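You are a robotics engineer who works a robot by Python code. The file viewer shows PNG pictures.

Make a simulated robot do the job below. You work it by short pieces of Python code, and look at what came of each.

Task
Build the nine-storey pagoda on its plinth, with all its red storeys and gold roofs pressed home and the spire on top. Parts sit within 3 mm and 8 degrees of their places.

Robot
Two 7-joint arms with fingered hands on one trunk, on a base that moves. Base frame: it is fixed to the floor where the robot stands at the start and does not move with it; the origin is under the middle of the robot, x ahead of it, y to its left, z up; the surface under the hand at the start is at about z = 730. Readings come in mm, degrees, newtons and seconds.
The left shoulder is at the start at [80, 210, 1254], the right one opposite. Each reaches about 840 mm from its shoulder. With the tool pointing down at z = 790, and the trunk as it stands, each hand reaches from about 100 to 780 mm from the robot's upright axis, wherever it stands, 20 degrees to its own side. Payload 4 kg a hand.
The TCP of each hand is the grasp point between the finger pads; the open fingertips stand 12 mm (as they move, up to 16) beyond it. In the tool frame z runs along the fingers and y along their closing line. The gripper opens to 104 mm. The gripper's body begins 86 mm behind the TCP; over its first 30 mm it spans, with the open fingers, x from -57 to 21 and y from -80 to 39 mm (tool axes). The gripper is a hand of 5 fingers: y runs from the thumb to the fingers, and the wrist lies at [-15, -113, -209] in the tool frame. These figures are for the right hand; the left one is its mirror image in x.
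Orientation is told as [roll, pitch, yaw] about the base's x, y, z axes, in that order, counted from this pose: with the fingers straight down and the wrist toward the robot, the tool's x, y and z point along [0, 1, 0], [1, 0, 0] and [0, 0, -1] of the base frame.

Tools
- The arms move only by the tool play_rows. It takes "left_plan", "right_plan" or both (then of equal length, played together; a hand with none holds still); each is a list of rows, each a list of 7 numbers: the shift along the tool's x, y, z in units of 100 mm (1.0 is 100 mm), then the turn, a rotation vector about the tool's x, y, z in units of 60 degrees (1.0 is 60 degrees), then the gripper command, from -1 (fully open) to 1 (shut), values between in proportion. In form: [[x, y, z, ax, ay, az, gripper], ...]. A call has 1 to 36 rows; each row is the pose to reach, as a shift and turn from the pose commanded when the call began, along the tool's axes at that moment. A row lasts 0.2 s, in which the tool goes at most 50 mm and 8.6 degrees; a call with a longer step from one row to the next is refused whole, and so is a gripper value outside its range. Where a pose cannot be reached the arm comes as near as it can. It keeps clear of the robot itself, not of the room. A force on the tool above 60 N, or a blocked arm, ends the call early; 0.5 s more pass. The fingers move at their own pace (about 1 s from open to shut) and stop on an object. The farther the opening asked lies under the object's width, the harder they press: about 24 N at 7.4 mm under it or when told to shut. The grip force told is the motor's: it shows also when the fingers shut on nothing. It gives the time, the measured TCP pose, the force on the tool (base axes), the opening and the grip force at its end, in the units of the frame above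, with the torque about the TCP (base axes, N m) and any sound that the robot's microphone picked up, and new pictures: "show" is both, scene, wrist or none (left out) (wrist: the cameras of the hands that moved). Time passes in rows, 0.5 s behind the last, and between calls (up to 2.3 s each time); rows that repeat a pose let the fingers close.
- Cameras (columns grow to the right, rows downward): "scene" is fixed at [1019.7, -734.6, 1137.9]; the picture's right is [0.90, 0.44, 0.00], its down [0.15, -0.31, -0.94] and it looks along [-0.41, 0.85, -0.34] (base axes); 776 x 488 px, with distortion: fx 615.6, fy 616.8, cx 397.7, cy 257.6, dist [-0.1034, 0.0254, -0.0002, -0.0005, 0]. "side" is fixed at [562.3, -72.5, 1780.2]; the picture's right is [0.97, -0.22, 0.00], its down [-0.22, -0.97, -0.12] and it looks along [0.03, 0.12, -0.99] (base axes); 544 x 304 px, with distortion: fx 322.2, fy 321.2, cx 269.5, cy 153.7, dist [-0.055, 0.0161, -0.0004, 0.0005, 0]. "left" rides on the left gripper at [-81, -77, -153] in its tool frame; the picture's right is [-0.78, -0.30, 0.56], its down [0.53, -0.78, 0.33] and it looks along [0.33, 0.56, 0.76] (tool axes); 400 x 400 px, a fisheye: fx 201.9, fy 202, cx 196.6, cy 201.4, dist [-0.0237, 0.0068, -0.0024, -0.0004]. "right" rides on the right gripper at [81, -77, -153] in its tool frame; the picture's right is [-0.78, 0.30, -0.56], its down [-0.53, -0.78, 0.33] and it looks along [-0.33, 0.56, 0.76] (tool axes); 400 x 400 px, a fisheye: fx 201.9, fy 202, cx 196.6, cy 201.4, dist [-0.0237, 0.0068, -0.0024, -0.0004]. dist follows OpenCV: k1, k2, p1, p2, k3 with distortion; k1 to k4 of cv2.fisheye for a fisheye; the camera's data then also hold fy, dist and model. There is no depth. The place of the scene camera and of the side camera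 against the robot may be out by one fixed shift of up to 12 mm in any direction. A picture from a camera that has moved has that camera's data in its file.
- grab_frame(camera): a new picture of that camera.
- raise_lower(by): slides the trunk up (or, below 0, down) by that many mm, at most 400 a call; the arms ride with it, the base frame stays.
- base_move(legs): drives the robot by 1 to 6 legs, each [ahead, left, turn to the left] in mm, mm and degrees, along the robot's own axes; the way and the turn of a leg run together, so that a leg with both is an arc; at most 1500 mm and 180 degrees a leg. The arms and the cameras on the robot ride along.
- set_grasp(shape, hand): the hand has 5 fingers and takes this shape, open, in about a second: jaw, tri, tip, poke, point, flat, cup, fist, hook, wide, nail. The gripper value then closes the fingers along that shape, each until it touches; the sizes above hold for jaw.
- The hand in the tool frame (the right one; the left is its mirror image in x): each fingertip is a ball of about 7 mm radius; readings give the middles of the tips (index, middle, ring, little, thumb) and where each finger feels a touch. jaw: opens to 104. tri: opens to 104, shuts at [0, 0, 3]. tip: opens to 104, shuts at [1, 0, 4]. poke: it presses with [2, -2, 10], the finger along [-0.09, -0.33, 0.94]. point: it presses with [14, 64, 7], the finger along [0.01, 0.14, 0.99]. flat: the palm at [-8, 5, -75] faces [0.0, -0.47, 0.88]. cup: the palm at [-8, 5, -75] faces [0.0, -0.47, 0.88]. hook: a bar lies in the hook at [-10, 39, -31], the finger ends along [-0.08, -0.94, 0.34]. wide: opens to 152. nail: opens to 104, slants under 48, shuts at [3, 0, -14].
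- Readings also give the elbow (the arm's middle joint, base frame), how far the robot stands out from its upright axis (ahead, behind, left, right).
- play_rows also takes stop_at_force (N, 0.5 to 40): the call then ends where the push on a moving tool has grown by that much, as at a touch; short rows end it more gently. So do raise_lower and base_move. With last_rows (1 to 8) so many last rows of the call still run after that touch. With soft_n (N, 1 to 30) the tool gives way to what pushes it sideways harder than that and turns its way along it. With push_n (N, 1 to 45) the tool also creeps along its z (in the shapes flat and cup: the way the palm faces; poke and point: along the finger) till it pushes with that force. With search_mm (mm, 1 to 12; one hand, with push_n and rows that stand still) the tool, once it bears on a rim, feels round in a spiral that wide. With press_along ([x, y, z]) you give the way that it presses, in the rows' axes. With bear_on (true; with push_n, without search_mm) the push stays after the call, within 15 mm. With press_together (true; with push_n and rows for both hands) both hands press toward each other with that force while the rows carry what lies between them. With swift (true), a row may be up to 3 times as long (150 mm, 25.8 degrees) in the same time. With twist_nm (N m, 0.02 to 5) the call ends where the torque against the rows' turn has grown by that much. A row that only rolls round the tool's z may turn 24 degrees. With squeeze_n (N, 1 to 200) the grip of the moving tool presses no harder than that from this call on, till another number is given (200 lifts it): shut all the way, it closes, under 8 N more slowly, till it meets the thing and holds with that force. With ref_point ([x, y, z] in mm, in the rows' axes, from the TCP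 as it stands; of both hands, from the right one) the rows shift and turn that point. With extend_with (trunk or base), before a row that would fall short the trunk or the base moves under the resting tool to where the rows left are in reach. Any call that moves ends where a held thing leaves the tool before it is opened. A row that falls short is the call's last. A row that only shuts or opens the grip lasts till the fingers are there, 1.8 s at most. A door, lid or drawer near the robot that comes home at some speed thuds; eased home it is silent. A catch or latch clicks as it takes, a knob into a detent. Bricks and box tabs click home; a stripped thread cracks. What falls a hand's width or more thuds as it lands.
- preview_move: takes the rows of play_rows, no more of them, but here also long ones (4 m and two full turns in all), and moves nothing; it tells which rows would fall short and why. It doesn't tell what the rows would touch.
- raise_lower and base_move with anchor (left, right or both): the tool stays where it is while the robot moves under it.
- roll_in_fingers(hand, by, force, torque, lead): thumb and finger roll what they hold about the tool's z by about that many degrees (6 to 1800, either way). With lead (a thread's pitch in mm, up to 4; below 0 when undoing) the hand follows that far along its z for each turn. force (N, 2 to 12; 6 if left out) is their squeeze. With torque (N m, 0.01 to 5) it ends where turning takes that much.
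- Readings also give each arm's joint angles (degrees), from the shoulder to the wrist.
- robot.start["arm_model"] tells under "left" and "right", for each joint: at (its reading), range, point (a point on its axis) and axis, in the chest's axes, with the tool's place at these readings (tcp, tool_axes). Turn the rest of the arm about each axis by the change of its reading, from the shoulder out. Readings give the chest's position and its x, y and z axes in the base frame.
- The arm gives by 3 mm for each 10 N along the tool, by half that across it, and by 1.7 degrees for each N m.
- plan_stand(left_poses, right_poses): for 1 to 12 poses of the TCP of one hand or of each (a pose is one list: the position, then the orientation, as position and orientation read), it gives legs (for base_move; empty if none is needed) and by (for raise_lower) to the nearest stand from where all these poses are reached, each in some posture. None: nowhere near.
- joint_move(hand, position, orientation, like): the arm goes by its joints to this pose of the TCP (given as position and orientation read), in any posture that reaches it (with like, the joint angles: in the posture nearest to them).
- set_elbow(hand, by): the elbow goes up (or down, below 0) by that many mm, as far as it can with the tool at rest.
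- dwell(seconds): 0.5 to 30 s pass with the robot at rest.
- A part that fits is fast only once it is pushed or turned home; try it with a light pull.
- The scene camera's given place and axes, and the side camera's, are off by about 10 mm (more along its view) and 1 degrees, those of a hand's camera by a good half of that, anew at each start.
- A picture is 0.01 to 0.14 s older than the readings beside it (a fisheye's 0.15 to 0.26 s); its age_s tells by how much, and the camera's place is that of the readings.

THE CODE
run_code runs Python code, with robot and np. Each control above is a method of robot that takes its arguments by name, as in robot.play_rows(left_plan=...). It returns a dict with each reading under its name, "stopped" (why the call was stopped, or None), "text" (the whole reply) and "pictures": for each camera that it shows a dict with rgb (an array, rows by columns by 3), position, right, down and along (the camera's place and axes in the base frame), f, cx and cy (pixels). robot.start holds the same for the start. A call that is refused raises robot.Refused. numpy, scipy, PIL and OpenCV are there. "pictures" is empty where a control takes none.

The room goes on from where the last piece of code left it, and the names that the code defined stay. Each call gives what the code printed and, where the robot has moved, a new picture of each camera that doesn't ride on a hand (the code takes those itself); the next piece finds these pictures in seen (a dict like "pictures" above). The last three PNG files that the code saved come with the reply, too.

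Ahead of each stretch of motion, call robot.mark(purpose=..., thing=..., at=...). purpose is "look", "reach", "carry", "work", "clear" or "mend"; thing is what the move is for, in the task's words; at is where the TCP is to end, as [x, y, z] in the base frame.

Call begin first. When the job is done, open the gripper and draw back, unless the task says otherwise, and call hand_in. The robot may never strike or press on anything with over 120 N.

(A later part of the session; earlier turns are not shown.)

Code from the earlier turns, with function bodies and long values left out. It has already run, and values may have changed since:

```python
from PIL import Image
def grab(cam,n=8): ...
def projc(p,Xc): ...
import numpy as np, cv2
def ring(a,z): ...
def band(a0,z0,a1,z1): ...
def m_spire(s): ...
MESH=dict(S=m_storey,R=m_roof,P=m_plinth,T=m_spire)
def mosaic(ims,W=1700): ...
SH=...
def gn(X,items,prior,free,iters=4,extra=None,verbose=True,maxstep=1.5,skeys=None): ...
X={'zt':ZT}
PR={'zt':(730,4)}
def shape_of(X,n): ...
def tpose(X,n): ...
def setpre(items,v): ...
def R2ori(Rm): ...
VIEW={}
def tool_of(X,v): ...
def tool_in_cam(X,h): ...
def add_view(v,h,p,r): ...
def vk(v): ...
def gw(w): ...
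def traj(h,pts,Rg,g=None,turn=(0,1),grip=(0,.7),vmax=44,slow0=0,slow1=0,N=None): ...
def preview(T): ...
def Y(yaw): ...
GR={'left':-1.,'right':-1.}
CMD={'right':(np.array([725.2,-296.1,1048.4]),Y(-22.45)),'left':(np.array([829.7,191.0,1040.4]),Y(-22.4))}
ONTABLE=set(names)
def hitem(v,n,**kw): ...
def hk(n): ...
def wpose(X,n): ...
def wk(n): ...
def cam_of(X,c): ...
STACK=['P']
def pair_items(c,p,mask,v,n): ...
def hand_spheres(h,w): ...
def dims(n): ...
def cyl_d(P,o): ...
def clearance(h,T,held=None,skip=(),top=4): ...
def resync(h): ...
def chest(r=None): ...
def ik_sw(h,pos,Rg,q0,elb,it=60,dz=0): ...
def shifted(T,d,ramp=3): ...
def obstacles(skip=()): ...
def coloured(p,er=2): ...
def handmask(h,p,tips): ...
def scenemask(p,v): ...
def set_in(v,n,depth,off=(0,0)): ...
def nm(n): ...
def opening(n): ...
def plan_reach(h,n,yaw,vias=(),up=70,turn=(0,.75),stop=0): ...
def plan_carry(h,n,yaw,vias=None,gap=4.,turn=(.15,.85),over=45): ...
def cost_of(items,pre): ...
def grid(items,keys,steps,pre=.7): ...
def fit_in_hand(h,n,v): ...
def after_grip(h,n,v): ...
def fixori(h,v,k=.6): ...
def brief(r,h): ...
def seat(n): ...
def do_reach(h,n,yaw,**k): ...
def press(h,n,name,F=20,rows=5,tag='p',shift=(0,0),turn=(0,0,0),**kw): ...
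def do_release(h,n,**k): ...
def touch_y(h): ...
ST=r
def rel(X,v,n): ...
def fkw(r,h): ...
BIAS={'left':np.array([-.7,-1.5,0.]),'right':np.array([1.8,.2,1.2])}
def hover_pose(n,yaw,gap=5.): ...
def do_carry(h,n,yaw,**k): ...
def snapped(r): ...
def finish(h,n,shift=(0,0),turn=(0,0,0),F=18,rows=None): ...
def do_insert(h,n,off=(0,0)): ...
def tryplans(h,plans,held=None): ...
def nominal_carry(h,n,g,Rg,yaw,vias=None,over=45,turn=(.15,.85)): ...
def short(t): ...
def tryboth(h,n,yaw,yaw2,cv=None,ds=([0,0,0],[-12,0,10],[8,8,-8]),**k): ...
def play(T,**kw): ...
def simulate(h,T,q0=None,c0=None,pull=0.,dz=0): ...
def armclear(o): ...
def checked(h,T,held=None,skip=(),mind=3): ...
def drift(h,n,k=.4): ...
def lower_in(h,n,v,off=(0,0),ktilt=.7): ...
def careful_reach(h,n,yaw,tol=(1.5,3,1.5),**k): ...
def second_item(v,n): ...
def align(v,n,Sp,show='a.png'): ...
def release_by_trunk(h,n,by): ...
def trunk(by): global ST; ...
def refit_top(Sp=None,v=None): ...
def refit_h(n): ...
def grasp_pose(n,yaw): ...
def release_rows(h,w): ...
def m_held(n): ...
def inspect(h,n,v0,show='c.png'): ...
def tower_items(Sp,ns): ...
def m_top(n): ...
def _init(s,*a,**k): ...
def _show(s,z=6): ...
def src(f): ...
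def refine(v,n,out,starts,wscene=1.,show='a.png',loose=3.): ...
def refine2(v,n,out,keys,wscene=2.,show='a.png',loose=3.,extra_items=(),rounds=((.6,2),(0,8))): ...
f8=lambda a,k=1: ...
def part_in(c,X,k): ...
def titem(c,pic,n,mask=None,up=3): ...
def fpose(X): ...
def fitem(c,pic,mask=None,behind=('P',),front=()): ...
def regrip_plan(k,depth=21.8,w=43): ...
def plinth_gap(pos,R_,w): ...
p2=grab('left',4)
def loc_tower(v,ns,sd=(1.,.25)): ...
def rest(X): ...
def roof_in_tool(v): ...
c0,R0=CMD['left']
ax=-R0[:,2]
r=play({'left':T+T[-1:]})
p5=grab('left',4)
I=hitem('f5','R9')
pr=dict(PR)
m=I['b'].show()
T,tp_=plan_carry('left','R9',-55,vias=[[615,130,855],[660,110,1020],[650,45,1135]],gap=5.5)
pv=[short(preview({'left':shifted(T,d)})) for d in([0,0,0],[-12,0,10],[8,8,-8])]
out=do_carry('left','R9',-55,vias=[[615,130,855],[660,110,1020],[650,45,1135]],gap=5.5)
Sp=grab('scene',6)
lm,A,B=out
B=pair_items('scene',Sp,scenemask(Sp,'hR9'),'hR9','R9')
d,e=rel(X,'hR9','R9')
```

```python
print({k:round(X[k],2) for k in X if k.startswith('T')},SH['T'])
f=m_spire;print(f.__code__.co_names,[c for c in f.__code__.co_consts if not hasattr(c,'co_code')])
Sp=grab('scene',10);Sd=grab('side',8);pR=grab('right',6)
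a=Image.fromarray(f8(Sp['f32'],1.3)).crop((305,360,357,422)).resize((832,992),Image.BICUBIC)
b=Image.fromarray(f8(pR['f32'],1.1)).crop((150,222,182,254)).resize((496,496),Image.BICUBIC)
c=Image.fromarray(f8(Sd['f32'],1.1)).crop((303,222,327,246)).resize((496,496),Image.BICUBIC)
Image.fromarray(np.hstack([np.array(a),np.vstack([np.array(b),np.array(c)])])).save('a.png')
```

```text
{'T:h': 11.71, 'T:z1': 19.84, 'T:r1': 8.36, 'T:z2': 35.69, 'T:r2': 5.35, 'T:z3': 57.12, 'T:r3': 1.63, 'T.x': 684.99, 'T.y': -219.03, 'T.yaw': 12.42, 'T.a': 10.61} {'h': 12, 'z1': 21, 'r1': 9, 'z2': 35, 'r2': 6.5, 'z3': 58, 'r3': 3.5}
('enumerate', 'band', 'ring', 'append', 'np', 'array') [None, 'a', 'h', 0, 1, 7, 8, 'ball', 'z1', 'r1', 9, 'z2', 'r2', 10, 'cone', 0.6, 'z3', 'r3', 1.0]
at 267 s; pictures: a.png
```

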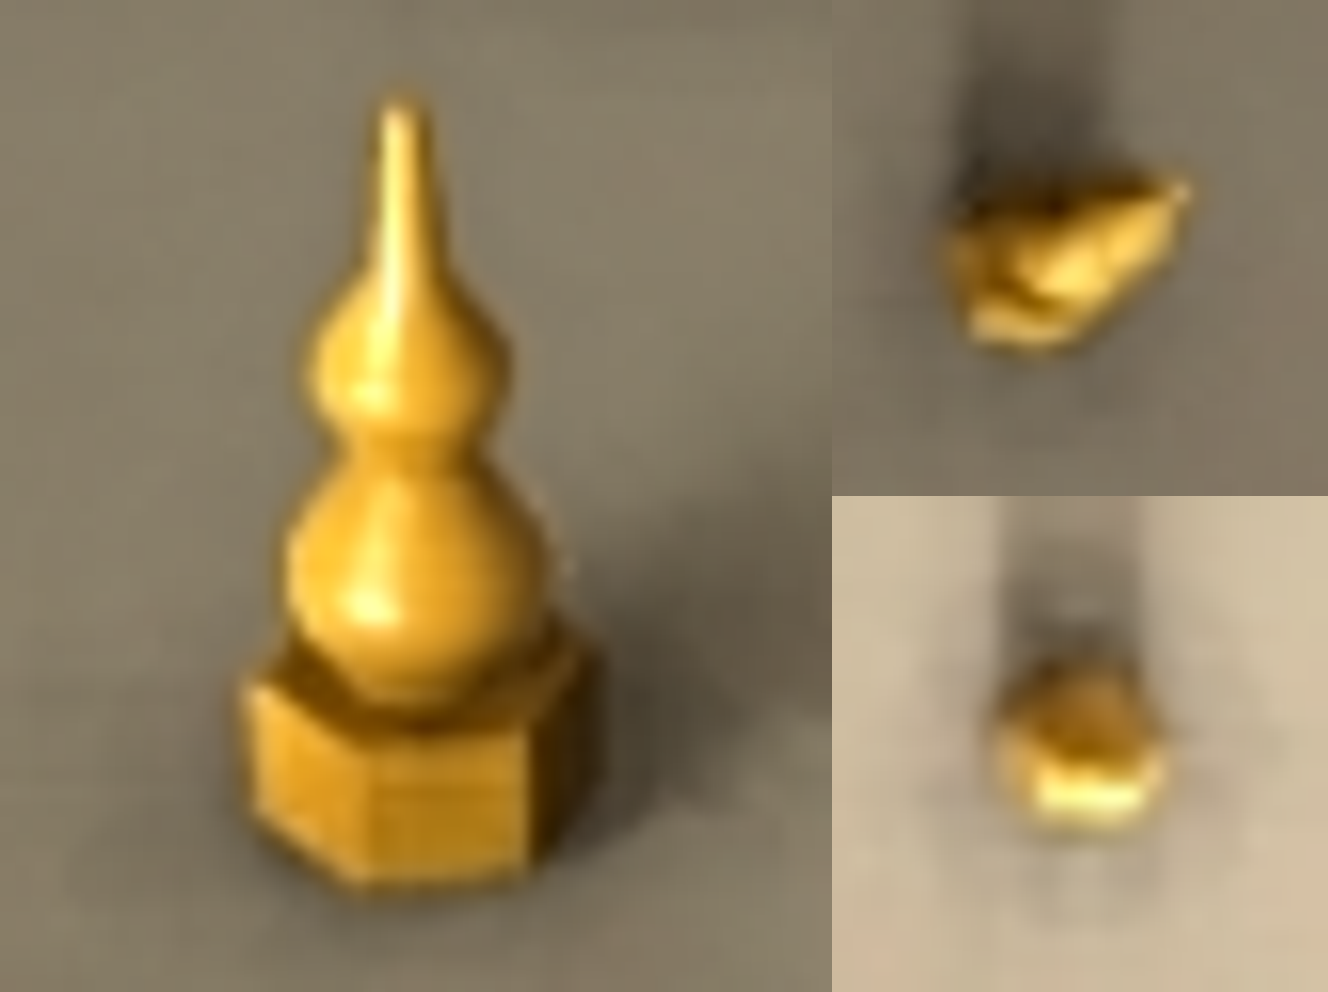

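```python
print(m_spire(shape_of(X,'T'))[-4:])
add_view('rT','right',pR,ST)
STACK.append('R9')
try: RT,prR=loc_tower('rT',('P','R1','R2','R3','R4','R5','R6'))
finally: STACK.pop()
def m_sp(s):
    F=[(1+i,q) for i,q in enumerate(band(s['a'],0,s['a'],s['h']))]
    F.append((7,ring(s['a'],s['h'])))
    F.append((8,('ball',np.array([0,0,s['z1']]),s['r1'])));F.append((9,('ball',np.array([0,0,s['z2']]),s['r2'])))
    F.append((10,('cone',np.array([[0,0,s['z2']+.6*s['r2']],[0,0,s['z3']]]),s['r3'],1.)))
    return F
```

```text
[(7, array([[ 10.61,   6.12,  11.71],
       [  0.  ,  12.25,  11.71],
       [-10.61,   6.12,  11.71],
       [-10.61,  -6.12,  11.71],
       [ -0.  , -12.25,  11.71],
       [ 10.61,  -6.12,  11.71]])), (8, ('ball', array([[ 0.  ,  0.  , 19.84]]), 8.362060255743293)), (9, ('ball', array([[ 0.  ,  0.  , 35.69]]), 5.348912147333226)), (10, ('cone', array([[ 0.  ,  0.  , 38.9 ],
       [ 0.  ,  0.  , 57.12]]), (1.6288823668396142, 1.0)))]
rT [0.17, -0.43, -2.25, -0.26, -0.35, -0.09] [ 588.63 -262.38 1008.81] [-0.14 -0.55 55.16] [0.55, 0.6, 0.71, 0.65, 0.57, 0.52, 0.51]
at 267 s; pictures: none, as the robot has not moved
```

```python
def m_sp(s):
    F=[(1+i,q) for i,q in enumerate(band(s['a'],0,s['a'],s['h']))]
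    F.append((7,ring(s['a'],s['h'])))
    F.append((8,('ball',np.array([[0,0,s['z1']]]),s['r1'])))
    F.append((11,('cone',np.array([[0,0,s['z1']+.7*s['r1']],[0,0,s['z2']-.5*s['r2']]]),(4.9,4.9))))
    F.append((9,('ball',np.array([[0,0,s['z2']]]),s['r2'])))
    F.append((10,('cone',np.array([[0,0,s['z2']+.6*s['r2']],[0,0,s['z3']]]),(s['r3'],1.3))))
    return F
old_sp=m_spire(shape_of(X,'T'));print([l for l,q in old_sp],MESH['T'])
MESH['T']=m_sp
X.update({'T:h':12.,'T:z1':20.8,'T:r1':9.2,'T:z2':37.,'T:r2':7.,'T:z3':58.,'T:r3':3.3,'T.a':10.85})
def Titem(c,pic,mask=None):
    def f(X):
        Rc,tc=cam_of(X,c);R_,t_=tpose(X,'T');return Rc@R_,Rc@t_+tc,shape_of(X,'T')
    return dict(p=pic,c=c,n='T',kind='T',mesh=m_sp,mask=mask,f=f,pre=0)
SI=[Titem('scene',Sp),Titem('side',Sd),Titem('rT',pR,VIEW['rT']['mask']),Titem('f2',p2),Titem('hR9',VIEW['hR9']['p']),Titem('hS9',VIEW['hS9']['p'])]
keys=['T.x','T.y','T.yaw','T.a']+['T:'+q for q in SH['T']]
pr={k:(X[k],s_) for k,s_ in zip(keys,[2,2,3,.25,.6,.6,.3,.6,.3,1.,.3])}
for pre,it in((.6,3),(0,6)):
    setpre(SI,pre);gn(X,SI,pr,keys,iters=it,verbose=False);print({k:round(X[k],2) for k in keys},np.round([I['b'].cost/I['b'].cost0 for I in SI],2))
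m=mosaic([I['b'].show() for I in SI],800);Image.fromarray(m).resize((2*m.shape[1],2*m.shape[0]),Image.BICUBIC).save('a.png')
```

```text
[1, 2, 3, 4, 5, 6, 7, 8, 9, 10] <function m_spire at 0x7fc1d2463380>
{'T.x': 685.75, 'T.y': -219.67, 'T.yaw': 11.61, 'T.a': 10.67, 'T:h': 12.16, 'T:z1': 20.37, 'T:r1': 8.85, 'T:z2': 36.89, 'T:r2': 6.77, 'T:z3': 58.2, 'T:r3': 3.25} [0.31 0.25 0.76 0.6  0.62 0.7 ]
{'T.x': 685.91, 'T.y': -220.0, 'T.yaw': 11.96, 'T.a': 10.67, 'T:h': 12.32, 'T:z1': 20.45, 'T:r1': 8.89, 'T:z2': 36.93, 'T:r2': 6.78, 'T:z3': 58.08, 'T:r3': 3.24} [0.41 0.35 0.8  0.71 0.69 0.81]
at 267 s; pictures: a.png
```

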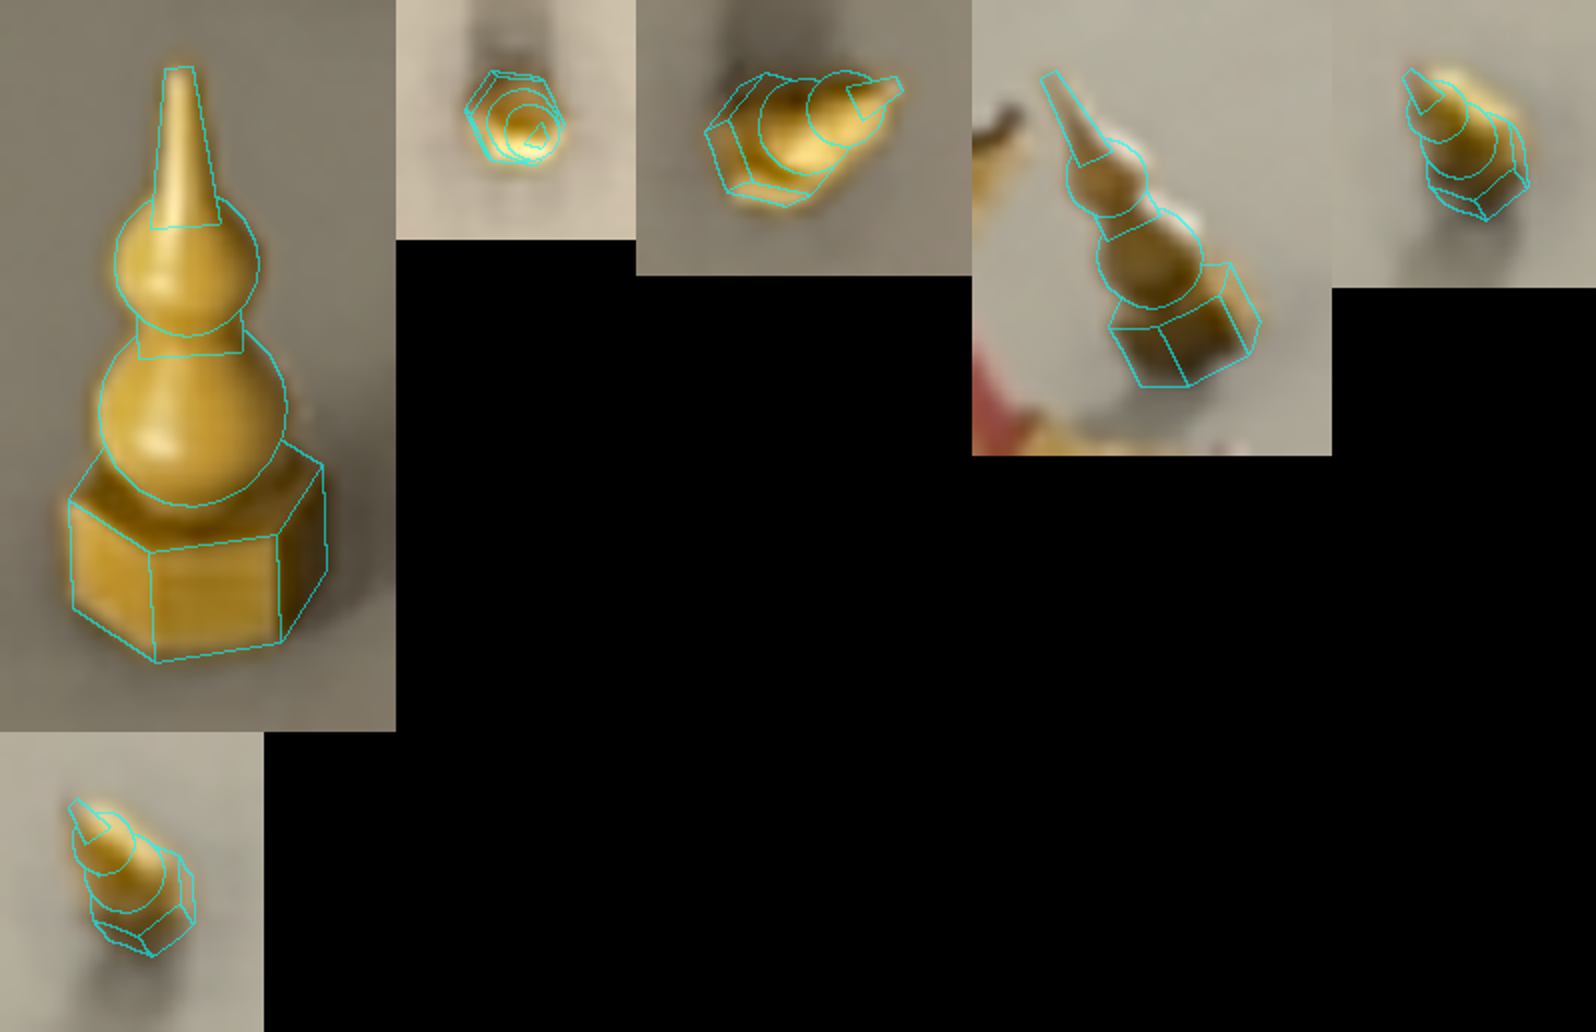

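```python
for k in keys: PR[k]=(X[k],.3 if k!='T.yaw' else .8)
do_release('left','R9')
im=refit_top();print(STACK[-1],[round(X[k],2) for k in wk('R9')],seat('T'),opening('R9'))
ZG=23.4
def spire_paths(yaw,yaw2,vias=None,cv=None):
    Rg=Y(yaw);g=np.array([X['T.x'],X['T.y'],X['zt']+ZG])-Rg@[0,.3,0]-BIAS['right']
    T=traj('right',[np.array(q,float) for q in (vias or [])]+[g+[0,0,110],g+[0,0,60],g],Rg,gw(40),turn=(0,.6),grip=(0,.5),slow1=1)
    c,gr=CMD['right'],GR['right'];CMD['right']=(g,Rg);GR['right']=1.
    try:
        tp_=wpose(X,'R9')[1]+[0,0,seat('T')[0]+5+ZG]
        T2=traj('right',[np.array(q,float) for q in (cv or [g+[0,0,120],[672,-170,1040],[640,-75,1150]])]+[tp_+[0,0,30],tp_],Y(yaw2),turn=(.15,.85),slow0=1,slow1=1)
    finally: CMD['right']=c;GR['right']=gr
    return T,T2,g,Rg
for yaw,yaw2 in[(12,4.8),(12,64.8),(30,22.8),(42,34.8),(55,47.8)]:
    T,T2,g,Rg=spire_paths(yaw,yaw2)
    o=simulate('right',T+T2);print(yaw,yaw2,len(T),len(T2),[short(preview({'right':shifted(T+T2,d)})) for d in([0,0,0],[-12,0,10],[8,8,-8])],armclear(o));print('   ',o[len(T)-1][0].round(),o[-1][0].round(),np.abs(np.array([q[0] for q in o])).max(0).round())
print(robot.start['arm_model']['right']['range'])
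```

```text
unload by 6.8
5 every row is in reach 
 released; heard None None [619.8, -23.9, 1121.6] elbow [462.6, 266.4, 1106.8]
  R9 sits at [ 618.02  -20.99 1074.37    4.84] above the one below: 20.95
[(0.323, [618.01, -20.98, 1074.34, 4.83]), (0.323, [618.02, -20.97, 1074.35, 4.84]), (0.319, [618.03, -21.0, 1074.4, 4.83])]
R9 [618.03, -21.0, 1074.4, 4.83] (21.397198996300503, 11.597198996300502) 45.136092920527304
12 4.8 10 13 ['ok', 'ok', 'ok'] 129
    [ 18.  11. -22.  47.  44. -31. -62.] [  -7.   12.  -43.  127.   -7. -101.   21.] [ 32.  17.  43. 128.  44. 106.  83.]
12 64.8 10 14 ['ok', 'ok', 'ok'] 135
    [ 18.  11. -22.  47.  44. -31. -62.] [   4.   21.  -32.  115.   43. -105.  -36.] [ 32.  26.  32. 116.  49. 109.  83.]
30 22.8 9 13 ['ok', 'ok', 'ok'] 149
    [ 16.  17. -19.  40.  53. -43. -85.] [ -3.  11. -37. 127.   8. -98.   1.] [ 32.  17.  37. 127.  53. 104.  85.]
42 34.8 8 13 ['ok', 'ok', 'ok'] 158
    [ 15.  22. -17.  33.  55. -49. -98.] [ -1.  12. -34. 125.  19. -99. -11.] [ 32.  22.  34. 125.  55. 104.  98.]
55 47.8 8 13 ['ok', 'ok', 'ok'] 158
    [  12.   29.  -16.   23.   56.  -55. -110.] [   1.   15.  -31.  121.   30. -101.  -23.] [ 32.  29.  31. 122.  56. 106. 110.]
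[[-107.0, 107.0], [-66.0, 124.0], [-147.0, 147.0], [2.0, 147.0], [-164.0, 164.0], [-115.0, 115.0], [-172.0, 172.0]]
at 269 s; pictures: scene, side
```

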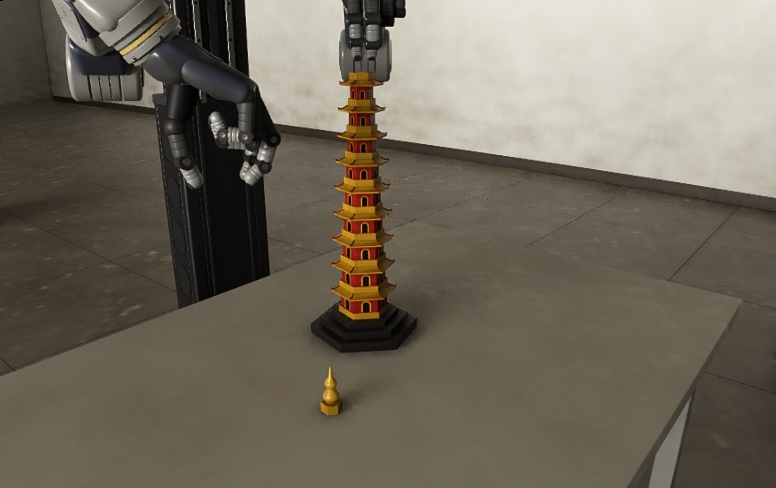

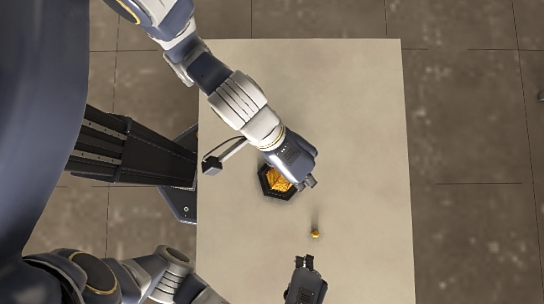

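```python
T,T2,g,Rg=spire_paths(12,4.8)
TL=traj('left',[np.array(q,float) for q in([640,30,1133],[690,160,1090],[700,235,1040])],CMD['left'][1],GR['left'],N=len(T))
TL=[(a,Y(-55) if i>3 else b,c) for i,(a,b,c) in enumerate(TL)] if False else TL
print(len(T),len(TL),short(preview({'right':T,'left':TL})),clearance('right',T,skip=('T',)),clearance('left',TL),armclear(simulate('left',TL)),armclear(simulate('right',T)))
print([short(preview({'left':shifted(TL,d)})) for d in([-12,0,10],[8,8,-8])])
print(np.array([t[0] for t in T]).round(0).tolist(),[round(t[2],2) for t in T])
```

```text
10 10 ok [('tower', (66.9, 10, 'sph15')), ('other hand', (118.5, 6, '')), ('plinth', (121.0, 10, 'sph0'))] [('tower', (17.8, 2, 'sph0')), ('other hand', (153.5, 1, '')), ('plinth', (313.1, 10, 'sph0')), ('T', (365.1, 1, 'sph0'))] 175 135
['ok', 'ok']
[[601.0, -257.0, 991.0], [616.0, -251.0, 967.0], [628.0, -245.0, 946.0], [640.0, -241.0, 925.0], [651.0, -236.0, 903.0], [664.0, -230.0, 875.0], [677.0, -225.0, 835.0], [684.0, -222.0, 793.0], [685.0, -222.0, 764.0], [685.0, -222.0, 753.0]] [np.float64(0.23), np.float64(0.23), np.float64(0.23), np.float64(0.23), np.float64(0.23), np.float64(0.23), np.float64(0.23), np.float64(0.23), np.float64(0.23), np.float64(0.23)]
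at 269 s; pictures: scene, side
```

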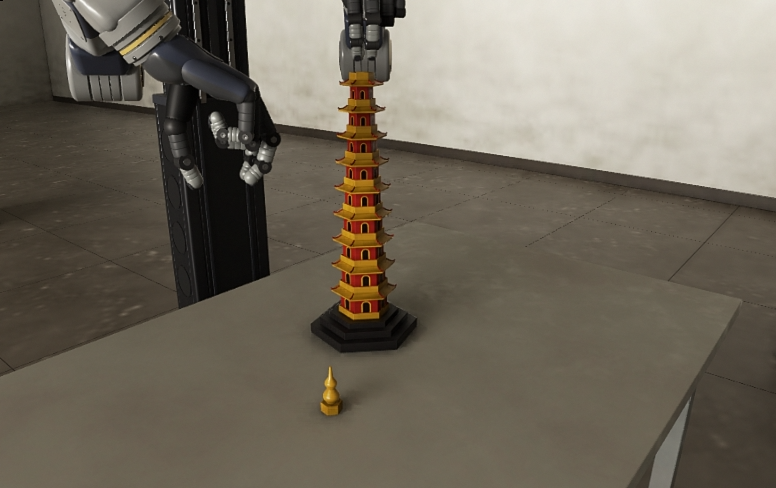

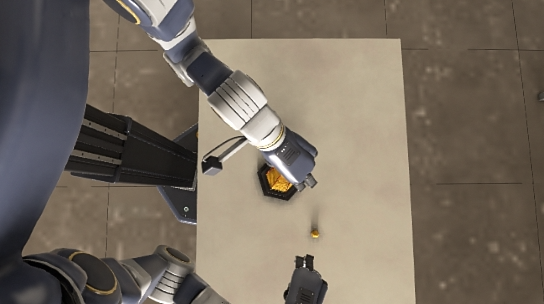

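```python
robot.mark(purpose='reach',thing='spire',at=g.round(1).tolist())
r=play({'right':T+T[-1:]*2,'left':TL+TL[-1:]*2});pa_=grab('right',5);add_view('aT','right',pa_,r);Sp=grab('scene',5)
a=Image.fromarray(f8(pa_['f32'],1.1)).crop((140,180,260,300)).resize((720,720),Image.BICUBIC)
b=Image.fromarray(f8(Sp['f32'],1.3)).crop((285,335,375,425)).resize((720,720),Image.BICUBIC)
Image.fromarray(np.hstack([np.array(a),np.array(b)])).save('a.png')
Image.fromarray(f8(pa_['f32'],1.1)).resize((800,800),Image.BICUBIC).save('b.png')
print(ST['right_fingertips'])
```

```text
right t 271.5 pos [685.7, -218.9, 750.2] ori [0.1, 0.0, 12.3] F [0.1, -0.1, -0.7] w 39.2 gf 0.0   
   elbow [ 331. -165. 1105.] q [ 16.  11. -21.  47.  45. -31. -63.] chest 1404.3
left t 271.5 pos [700.2, 234.5, 1039.3] ori [1.6, -2.5, -53.8] F [-0.9, 0.0, 0.3] w 46.9 gf 0.0   
   elbow [ 369.  256. 1120.] q [ 11. -15.  32. 124.  45. -94. -64.] chest 1404.3
[[8.5, 27.1, 3.9], [-9.4, 27.2, 3.5], [-24.9, -5.9, -55.4], [-36.0, -8.1, -61.8], [-0.2, -28.5, 3.6]]
at 272 s; pictures: scene, side, a.png, b.png
```

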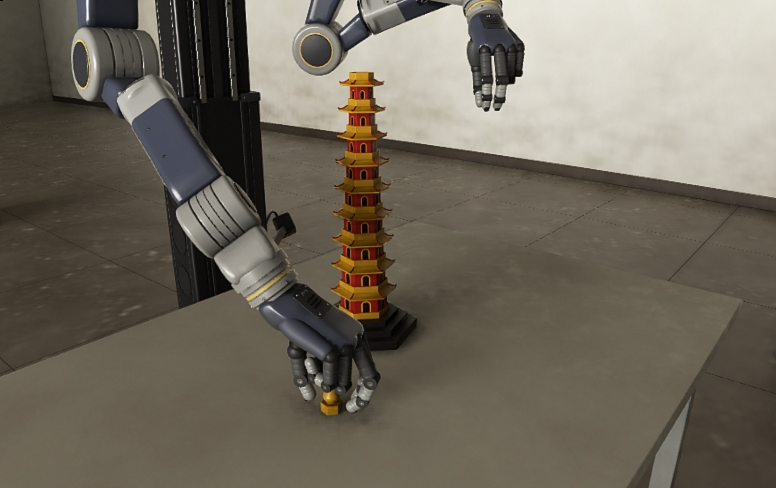

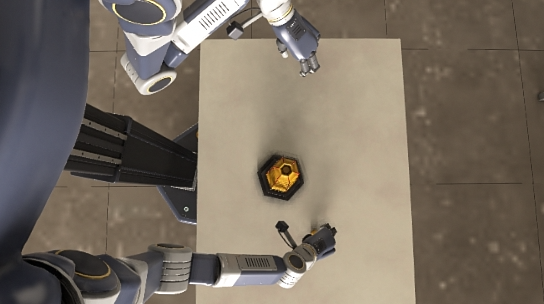

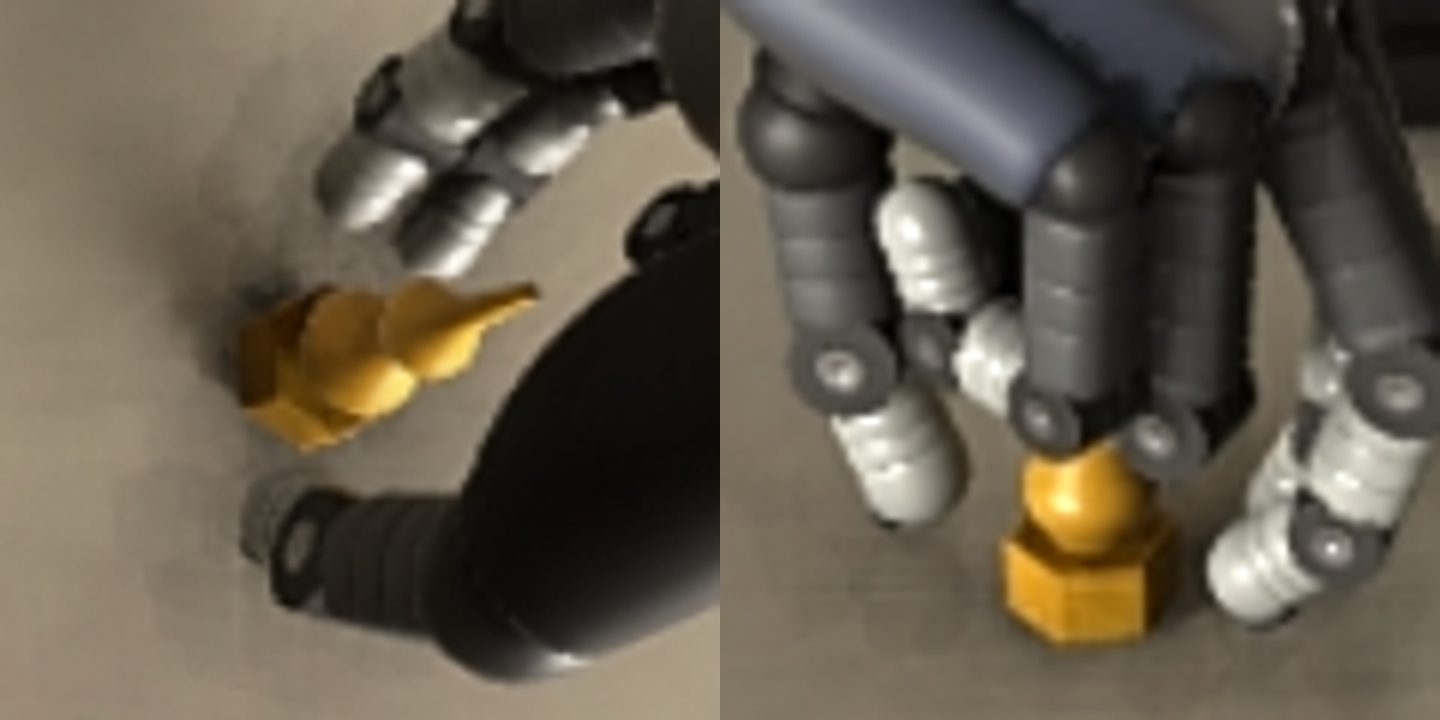

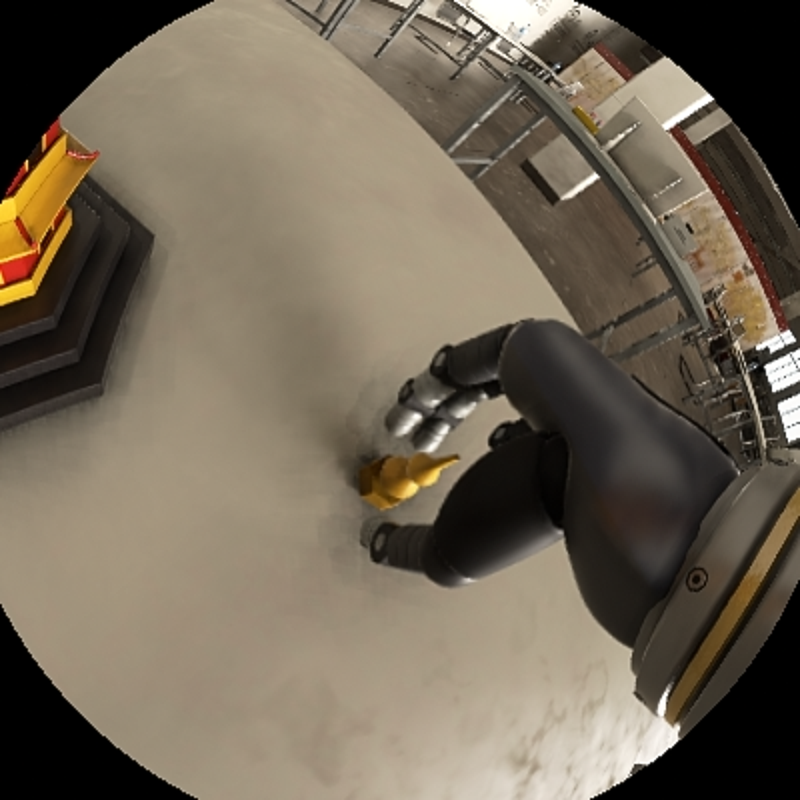

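```python
v='aT';mk=VIEW[v]['mask']
LI=[titem(v,pa_,'P',mk,up=4),titem(v,pa_,'R1',mk,up=4)];TH=Titem(v,pa_,mk)
pr={k:(0,1.2 if k[-1] in'012' else .2) for k in vk(v)}
def Tin(v):
    t,Rt=tool_of(X,v);Rw,tw=tpose(X,'T');return Rt.T@(tw+[0,0,X['T:z1']]-t),t,R2ori(Rt)
for pre,it in((1.2,3),(0,4)):
    setpre(LI+[TH],pre);gn(X,LI+[TH],pr,vk(v),iters=it,verbose=False);print([round(X[k],2) for k in vk(v)],Tin(v))
keys=['T.x','T.y','T.yaw','T.a']+['T:'+q for q in SH['T']];pr.update({k:(X[k],.35 if k!='T.yaw' else .8) for k in keys})
al=LI+[TH]+SI[:2];setpre(al,0);gn(X,al,pr,vk(v)+keys,iters=5,verbose=False);print({k:round(X[k],2) for k in keys},[round(X[k],2) for k in vk(v)],Tin(v),CMD['right'][0])
m=mosaic([I['b'].show() for I in LI+[TH]],1500);Image.fromarray(m).save('a.png')
# fingertips drawn into the scene picture
def draw_tips(Sp,v,h,box,z=12,name='b.png',extra=()):
    t,Rt=tool_of(X,v);Rc,tc=cam_of(X,'scene');im=np.array(Image.fromarray(f8(Sp['f32'],1.4)).crop(box).resize(((box[2]-box[0])*z,(box[3]-box[1])*z),Image.BICUBIC))
    for q,r_ in[(t+Rt@np.array(ST[h+'_fingertips'][i]),7) for i in(0,1,4)]+list(extra):
        c=Rc@q+tc;u=np.ravel(projc(Sp,c[None]));cv2.circle(im,tuple(((u-box[:2]+.5)*z).round().astype(int).tolist()),int(r_*Sp['f']/c[2]*z),(0,255,255),1)
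    Image.fromarray(im).save(name)
draw_tips(Sp,v,'right',(290,360,370,425),extra=[(tpose(X,'T')[1]+[0,0,X['T:z1']],X['T:r1'])])
```

```text
[-1.28, -0.7, -1.15, 0.4, -0.02, -0.14] (array([-0.33,  0.25,  1.23]), array([ 685.6 , -219.74,  751.89]), array([ 0.2 ,  0.34, 12.4 ]))
[-1.07, -0.58, -1.21, 0.32, -0.04, -0.2] (array([-0.54,  0.13,  1.29]), array([ 685.67, -219.51,  751.95]), array([ 0.18,  0.26, 12.46]))
{'T.x': 685.96, 'T.y': -220.11, 'T.yaw': 11.92, 'T.a': 10.44, 'T:h': 12.44, 'T:z1': 20.43, 'T:r1': 9.0, 'T:z2': 36.94, 'T:r2': 6.82, 'T:z3': 58.15, 'T:r3': 2.98} [-0.99, -0.61, -1.35, 0.24, -0.13, -0.15] (array([-0.74,  0.18,  1.45]), array([ 685.63, -219.44,  752.1 ]), array([ 0.09,  0.18, 12.42])) [ 684.51 -219.76  752.16]
at 272 s; pictures: a.png, b.png
```

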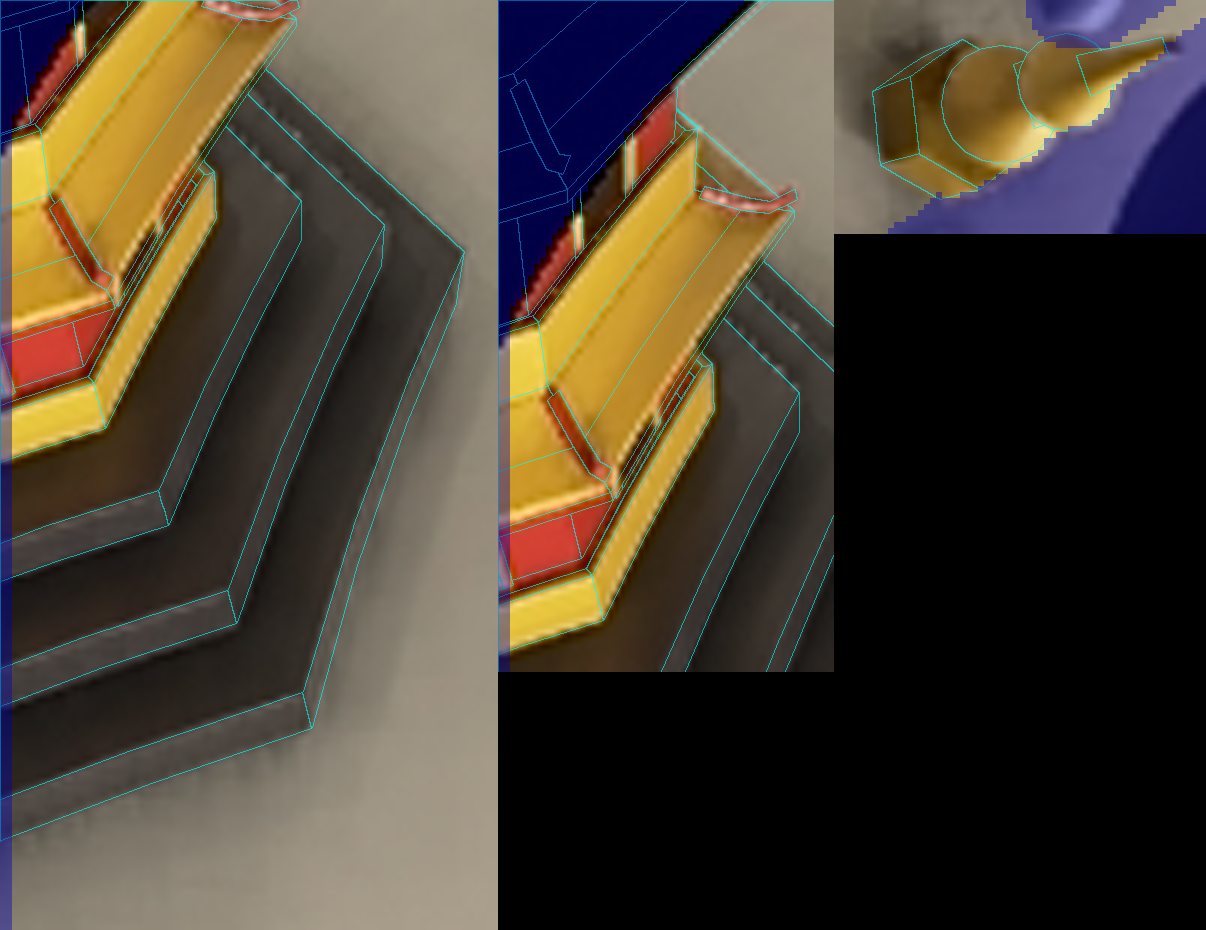

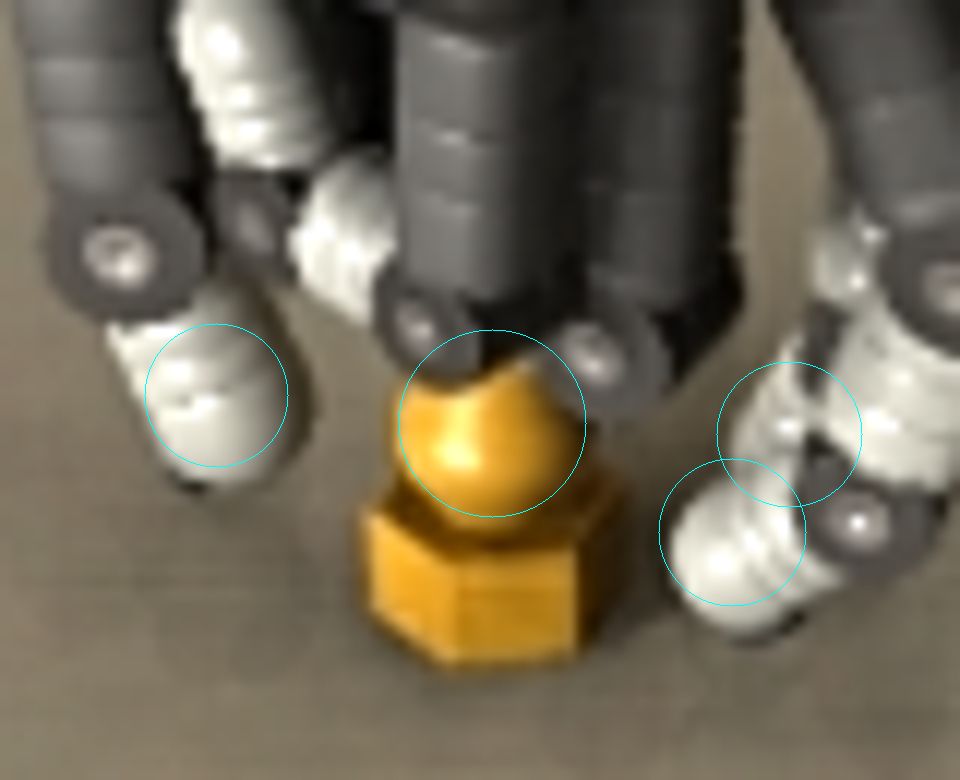

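```python
c0,R0=CMD['right'];g2=c0+R0@[0,-.6,-2.5]
robot.mark(purpose='reach',thing='spire',at=g2.round(1).tolist())
r=play({'right':[(g2,R0,gw(29))]*3});pb_=grab('right',5);v='bT';add_view(v,'right',pb_,r);Sp=grab('scene',6);mk=VIEW[v]['mask']
LI=[titem(v,pb_,'P',mk,up=4),titem(v,pb_,'R1',mk,up=4)];TH=Titem(v,pb_,mk)
pr={k:(0,1.2 if k[-1] in'012' else .2) for k in vk(v)}
for pre,it in((1.2,3),(0,4)):
    setpre(LI+[TH],pre);gn(X,LI+[TH],pr,vk(v),iters=it,verbose=False);print([round(X[k],2) for k in vk(v)],Tin(v))
print(ST['right_fingertips'],CMD['right'][0])
draw_tips(Sp,v,'right',(290,360,370,425),extra=[(tpose(X,'T')[1]+[0,0,X['T:z1']],X['T:r1'])])
def draw_tips_hand(pic,h,box,z=8,name='a.png',extra=()):
    Rc,tc=tool_in_cam(X,h);im=np.array(Image.fromarray(f8(pic['f32'],1.5)).crop(box).resize(((box[2]-box[0])*z,(box[3]-box[1])*z),Image.BICUBIC))
    for q,r_ in[(np.array(ST[h+'_fingertips'][i]),7) for i in(0,1,4)]+list(extra):
        c=Rc@q+tc;u=np.ravel(projc(pic,c[None]));cv2.circle(im,tuple(((u-box[:2]+.5)*z).round().astype(int).tolist()),int(r_*pic['f']/np.linalg.norm(c)*z),(0,255,255),1)
    Image.fromarray(im).save(name)
draw_tips_hand(pb_,'right',(160,195,250,285),z=10,extra=[(Tin(v)[0],X['T:r1'])])
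```

```text
right t 272.6 pos [685.7, -218.9, 753.8] ori [0.1, 0.0, 12.3] F [-0.8, 1.1, -0.3] w 31.0 gf 0.0   
   elbow [ 329. -165. 1105.] q [ 17.  10. -20.  48.  44. -32. -63.] chest 1404.3
[-0.52, -0.77, -1.31, 0.4, -0.07, -0.14] (array([-0.81,  0.69,  4.89]), array([ 685.14, -219.48,  755.54]), array([ 0.17,  0.27, 12.41]))
[-0.44, -0.85, -1.32, 0.33, -0.01, -0.14] (array([-0.9 ,  0.76,  4.89]), array([ 685.04, -219.42,  755.54]), array([ 0.23,  0.21, 12.4 ]))
[[9.3, 20.6, 3.9], [-9.0, 20.9, 3.7], [-25.5, -6.2, -55.2], [-36.0, -8.1, -61.8], [0.1, -22.2, 1.9]] [ 684.28 -219.85  754.9 ]
at 273 s; pictures: scene, side, b.png, a.png
```

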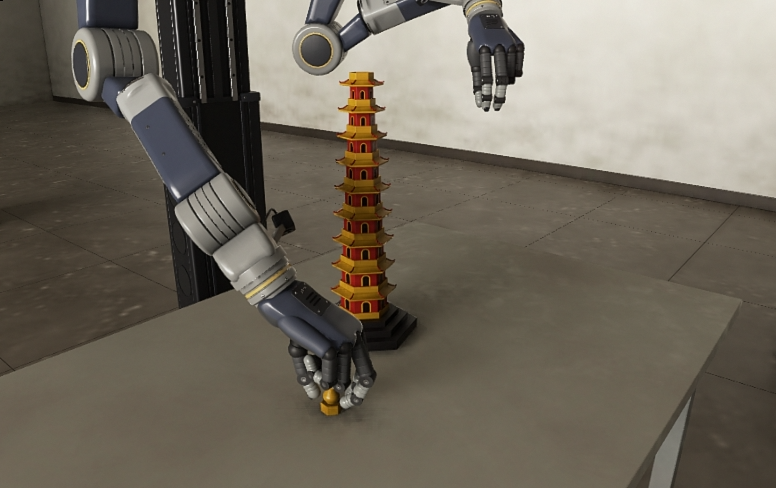

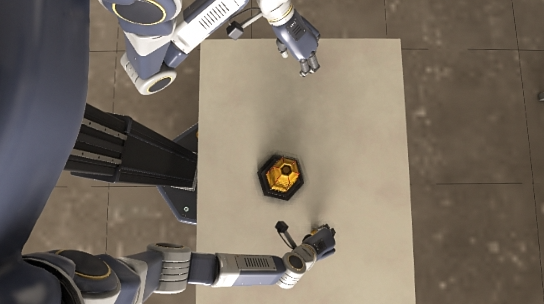

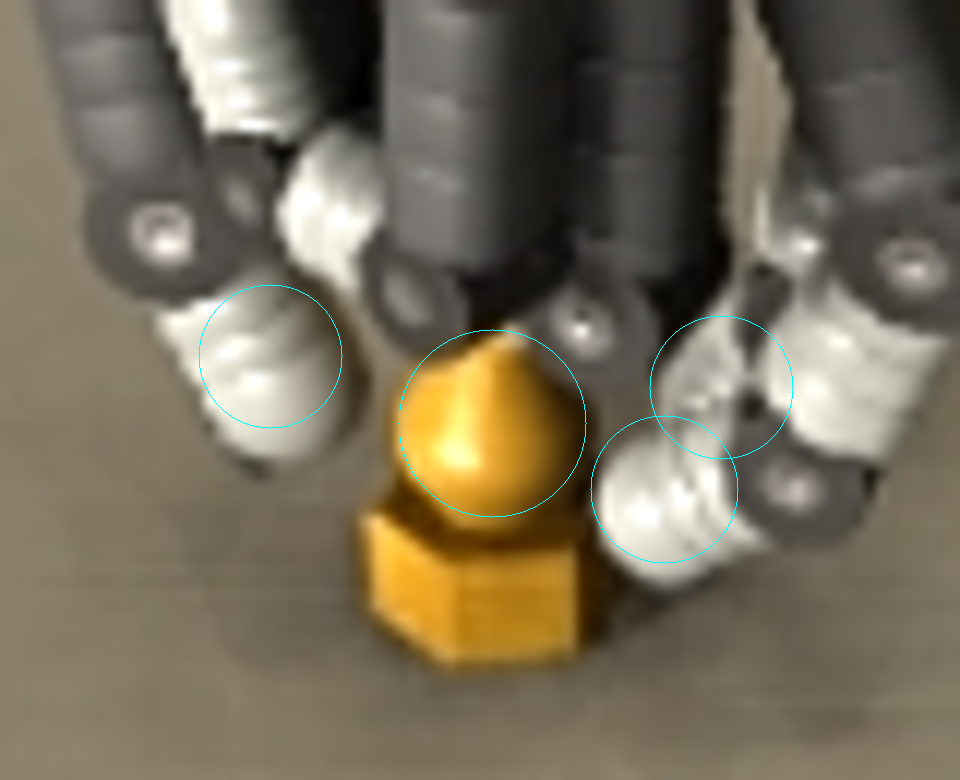

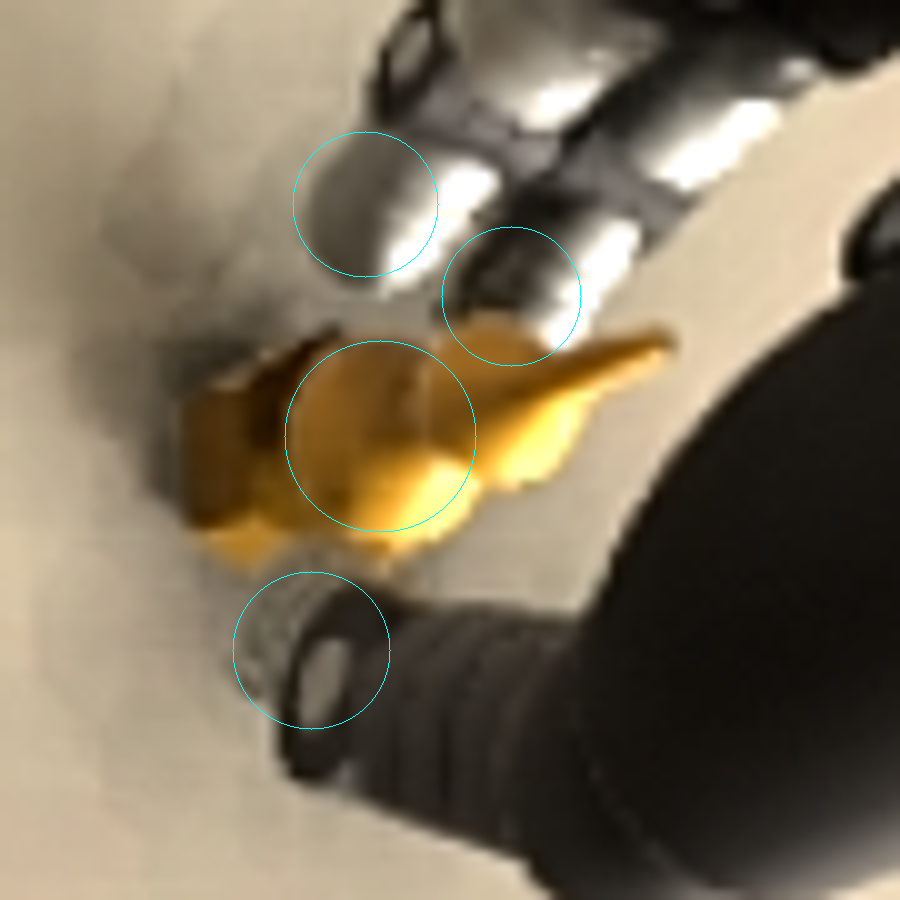

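```python
c0,R0=CMD['right'];g2=c0+[0,0,-.5]
robot.mark(purpose='reach',thing='spire',at=g2.round(1).tolist())
r=play({'right':[(g2,R0,1.)]*3},squeeze_n=14);pg=grab('right',5);v='gT';add_view(v,'right',pg,r);Sp=grab('scene',6)
print(ST['right_fingertips'],ST.get('right_touch'))
a=Image.fromarray(f8(pg['f32'],1.5)).crop((160,195,250,285)).resize((720,720),Image.BICUBIC)
b=Image.fromarray(f8(Sp['f32'],1.3)).crop((295,355,365,425)).resize((720,720),Image.BICUBIC)
Image.fromarray(np.hstack([np.array(a),np.array(b)])).save('a.png')
```

```text
right t 274.5 pos [685.6, -220.2, 753.8] ori [0.1, 0.0, 12.3] F [-0.2, 0.3, 0.1] w 13.1 gf 11.5   
   elbow [ 329. -165. 1105.] q [ 17.  10. -20.  48.  44. -32. -63.] chest 1404.3 right_touch: [[5.0, 7.5, 5.3], [-5.7, 6.2, 5.3], -, -, [1.6, -10.3, 5.1]]
[[7.3, 11.4, 4.5], [-9.2, 10.7, 3.1], [-25.1, -7.3, -63.4], [-36.5, -8.1, -69.5], [0.4, -15.5, 3.9]] [[5.0, 7.5, 5.3], [-5.7, 6.2, 5.3], None, None, [1.6, -10.3, 5.1]]
at 274 s; pictures: scene, side, a.png
```

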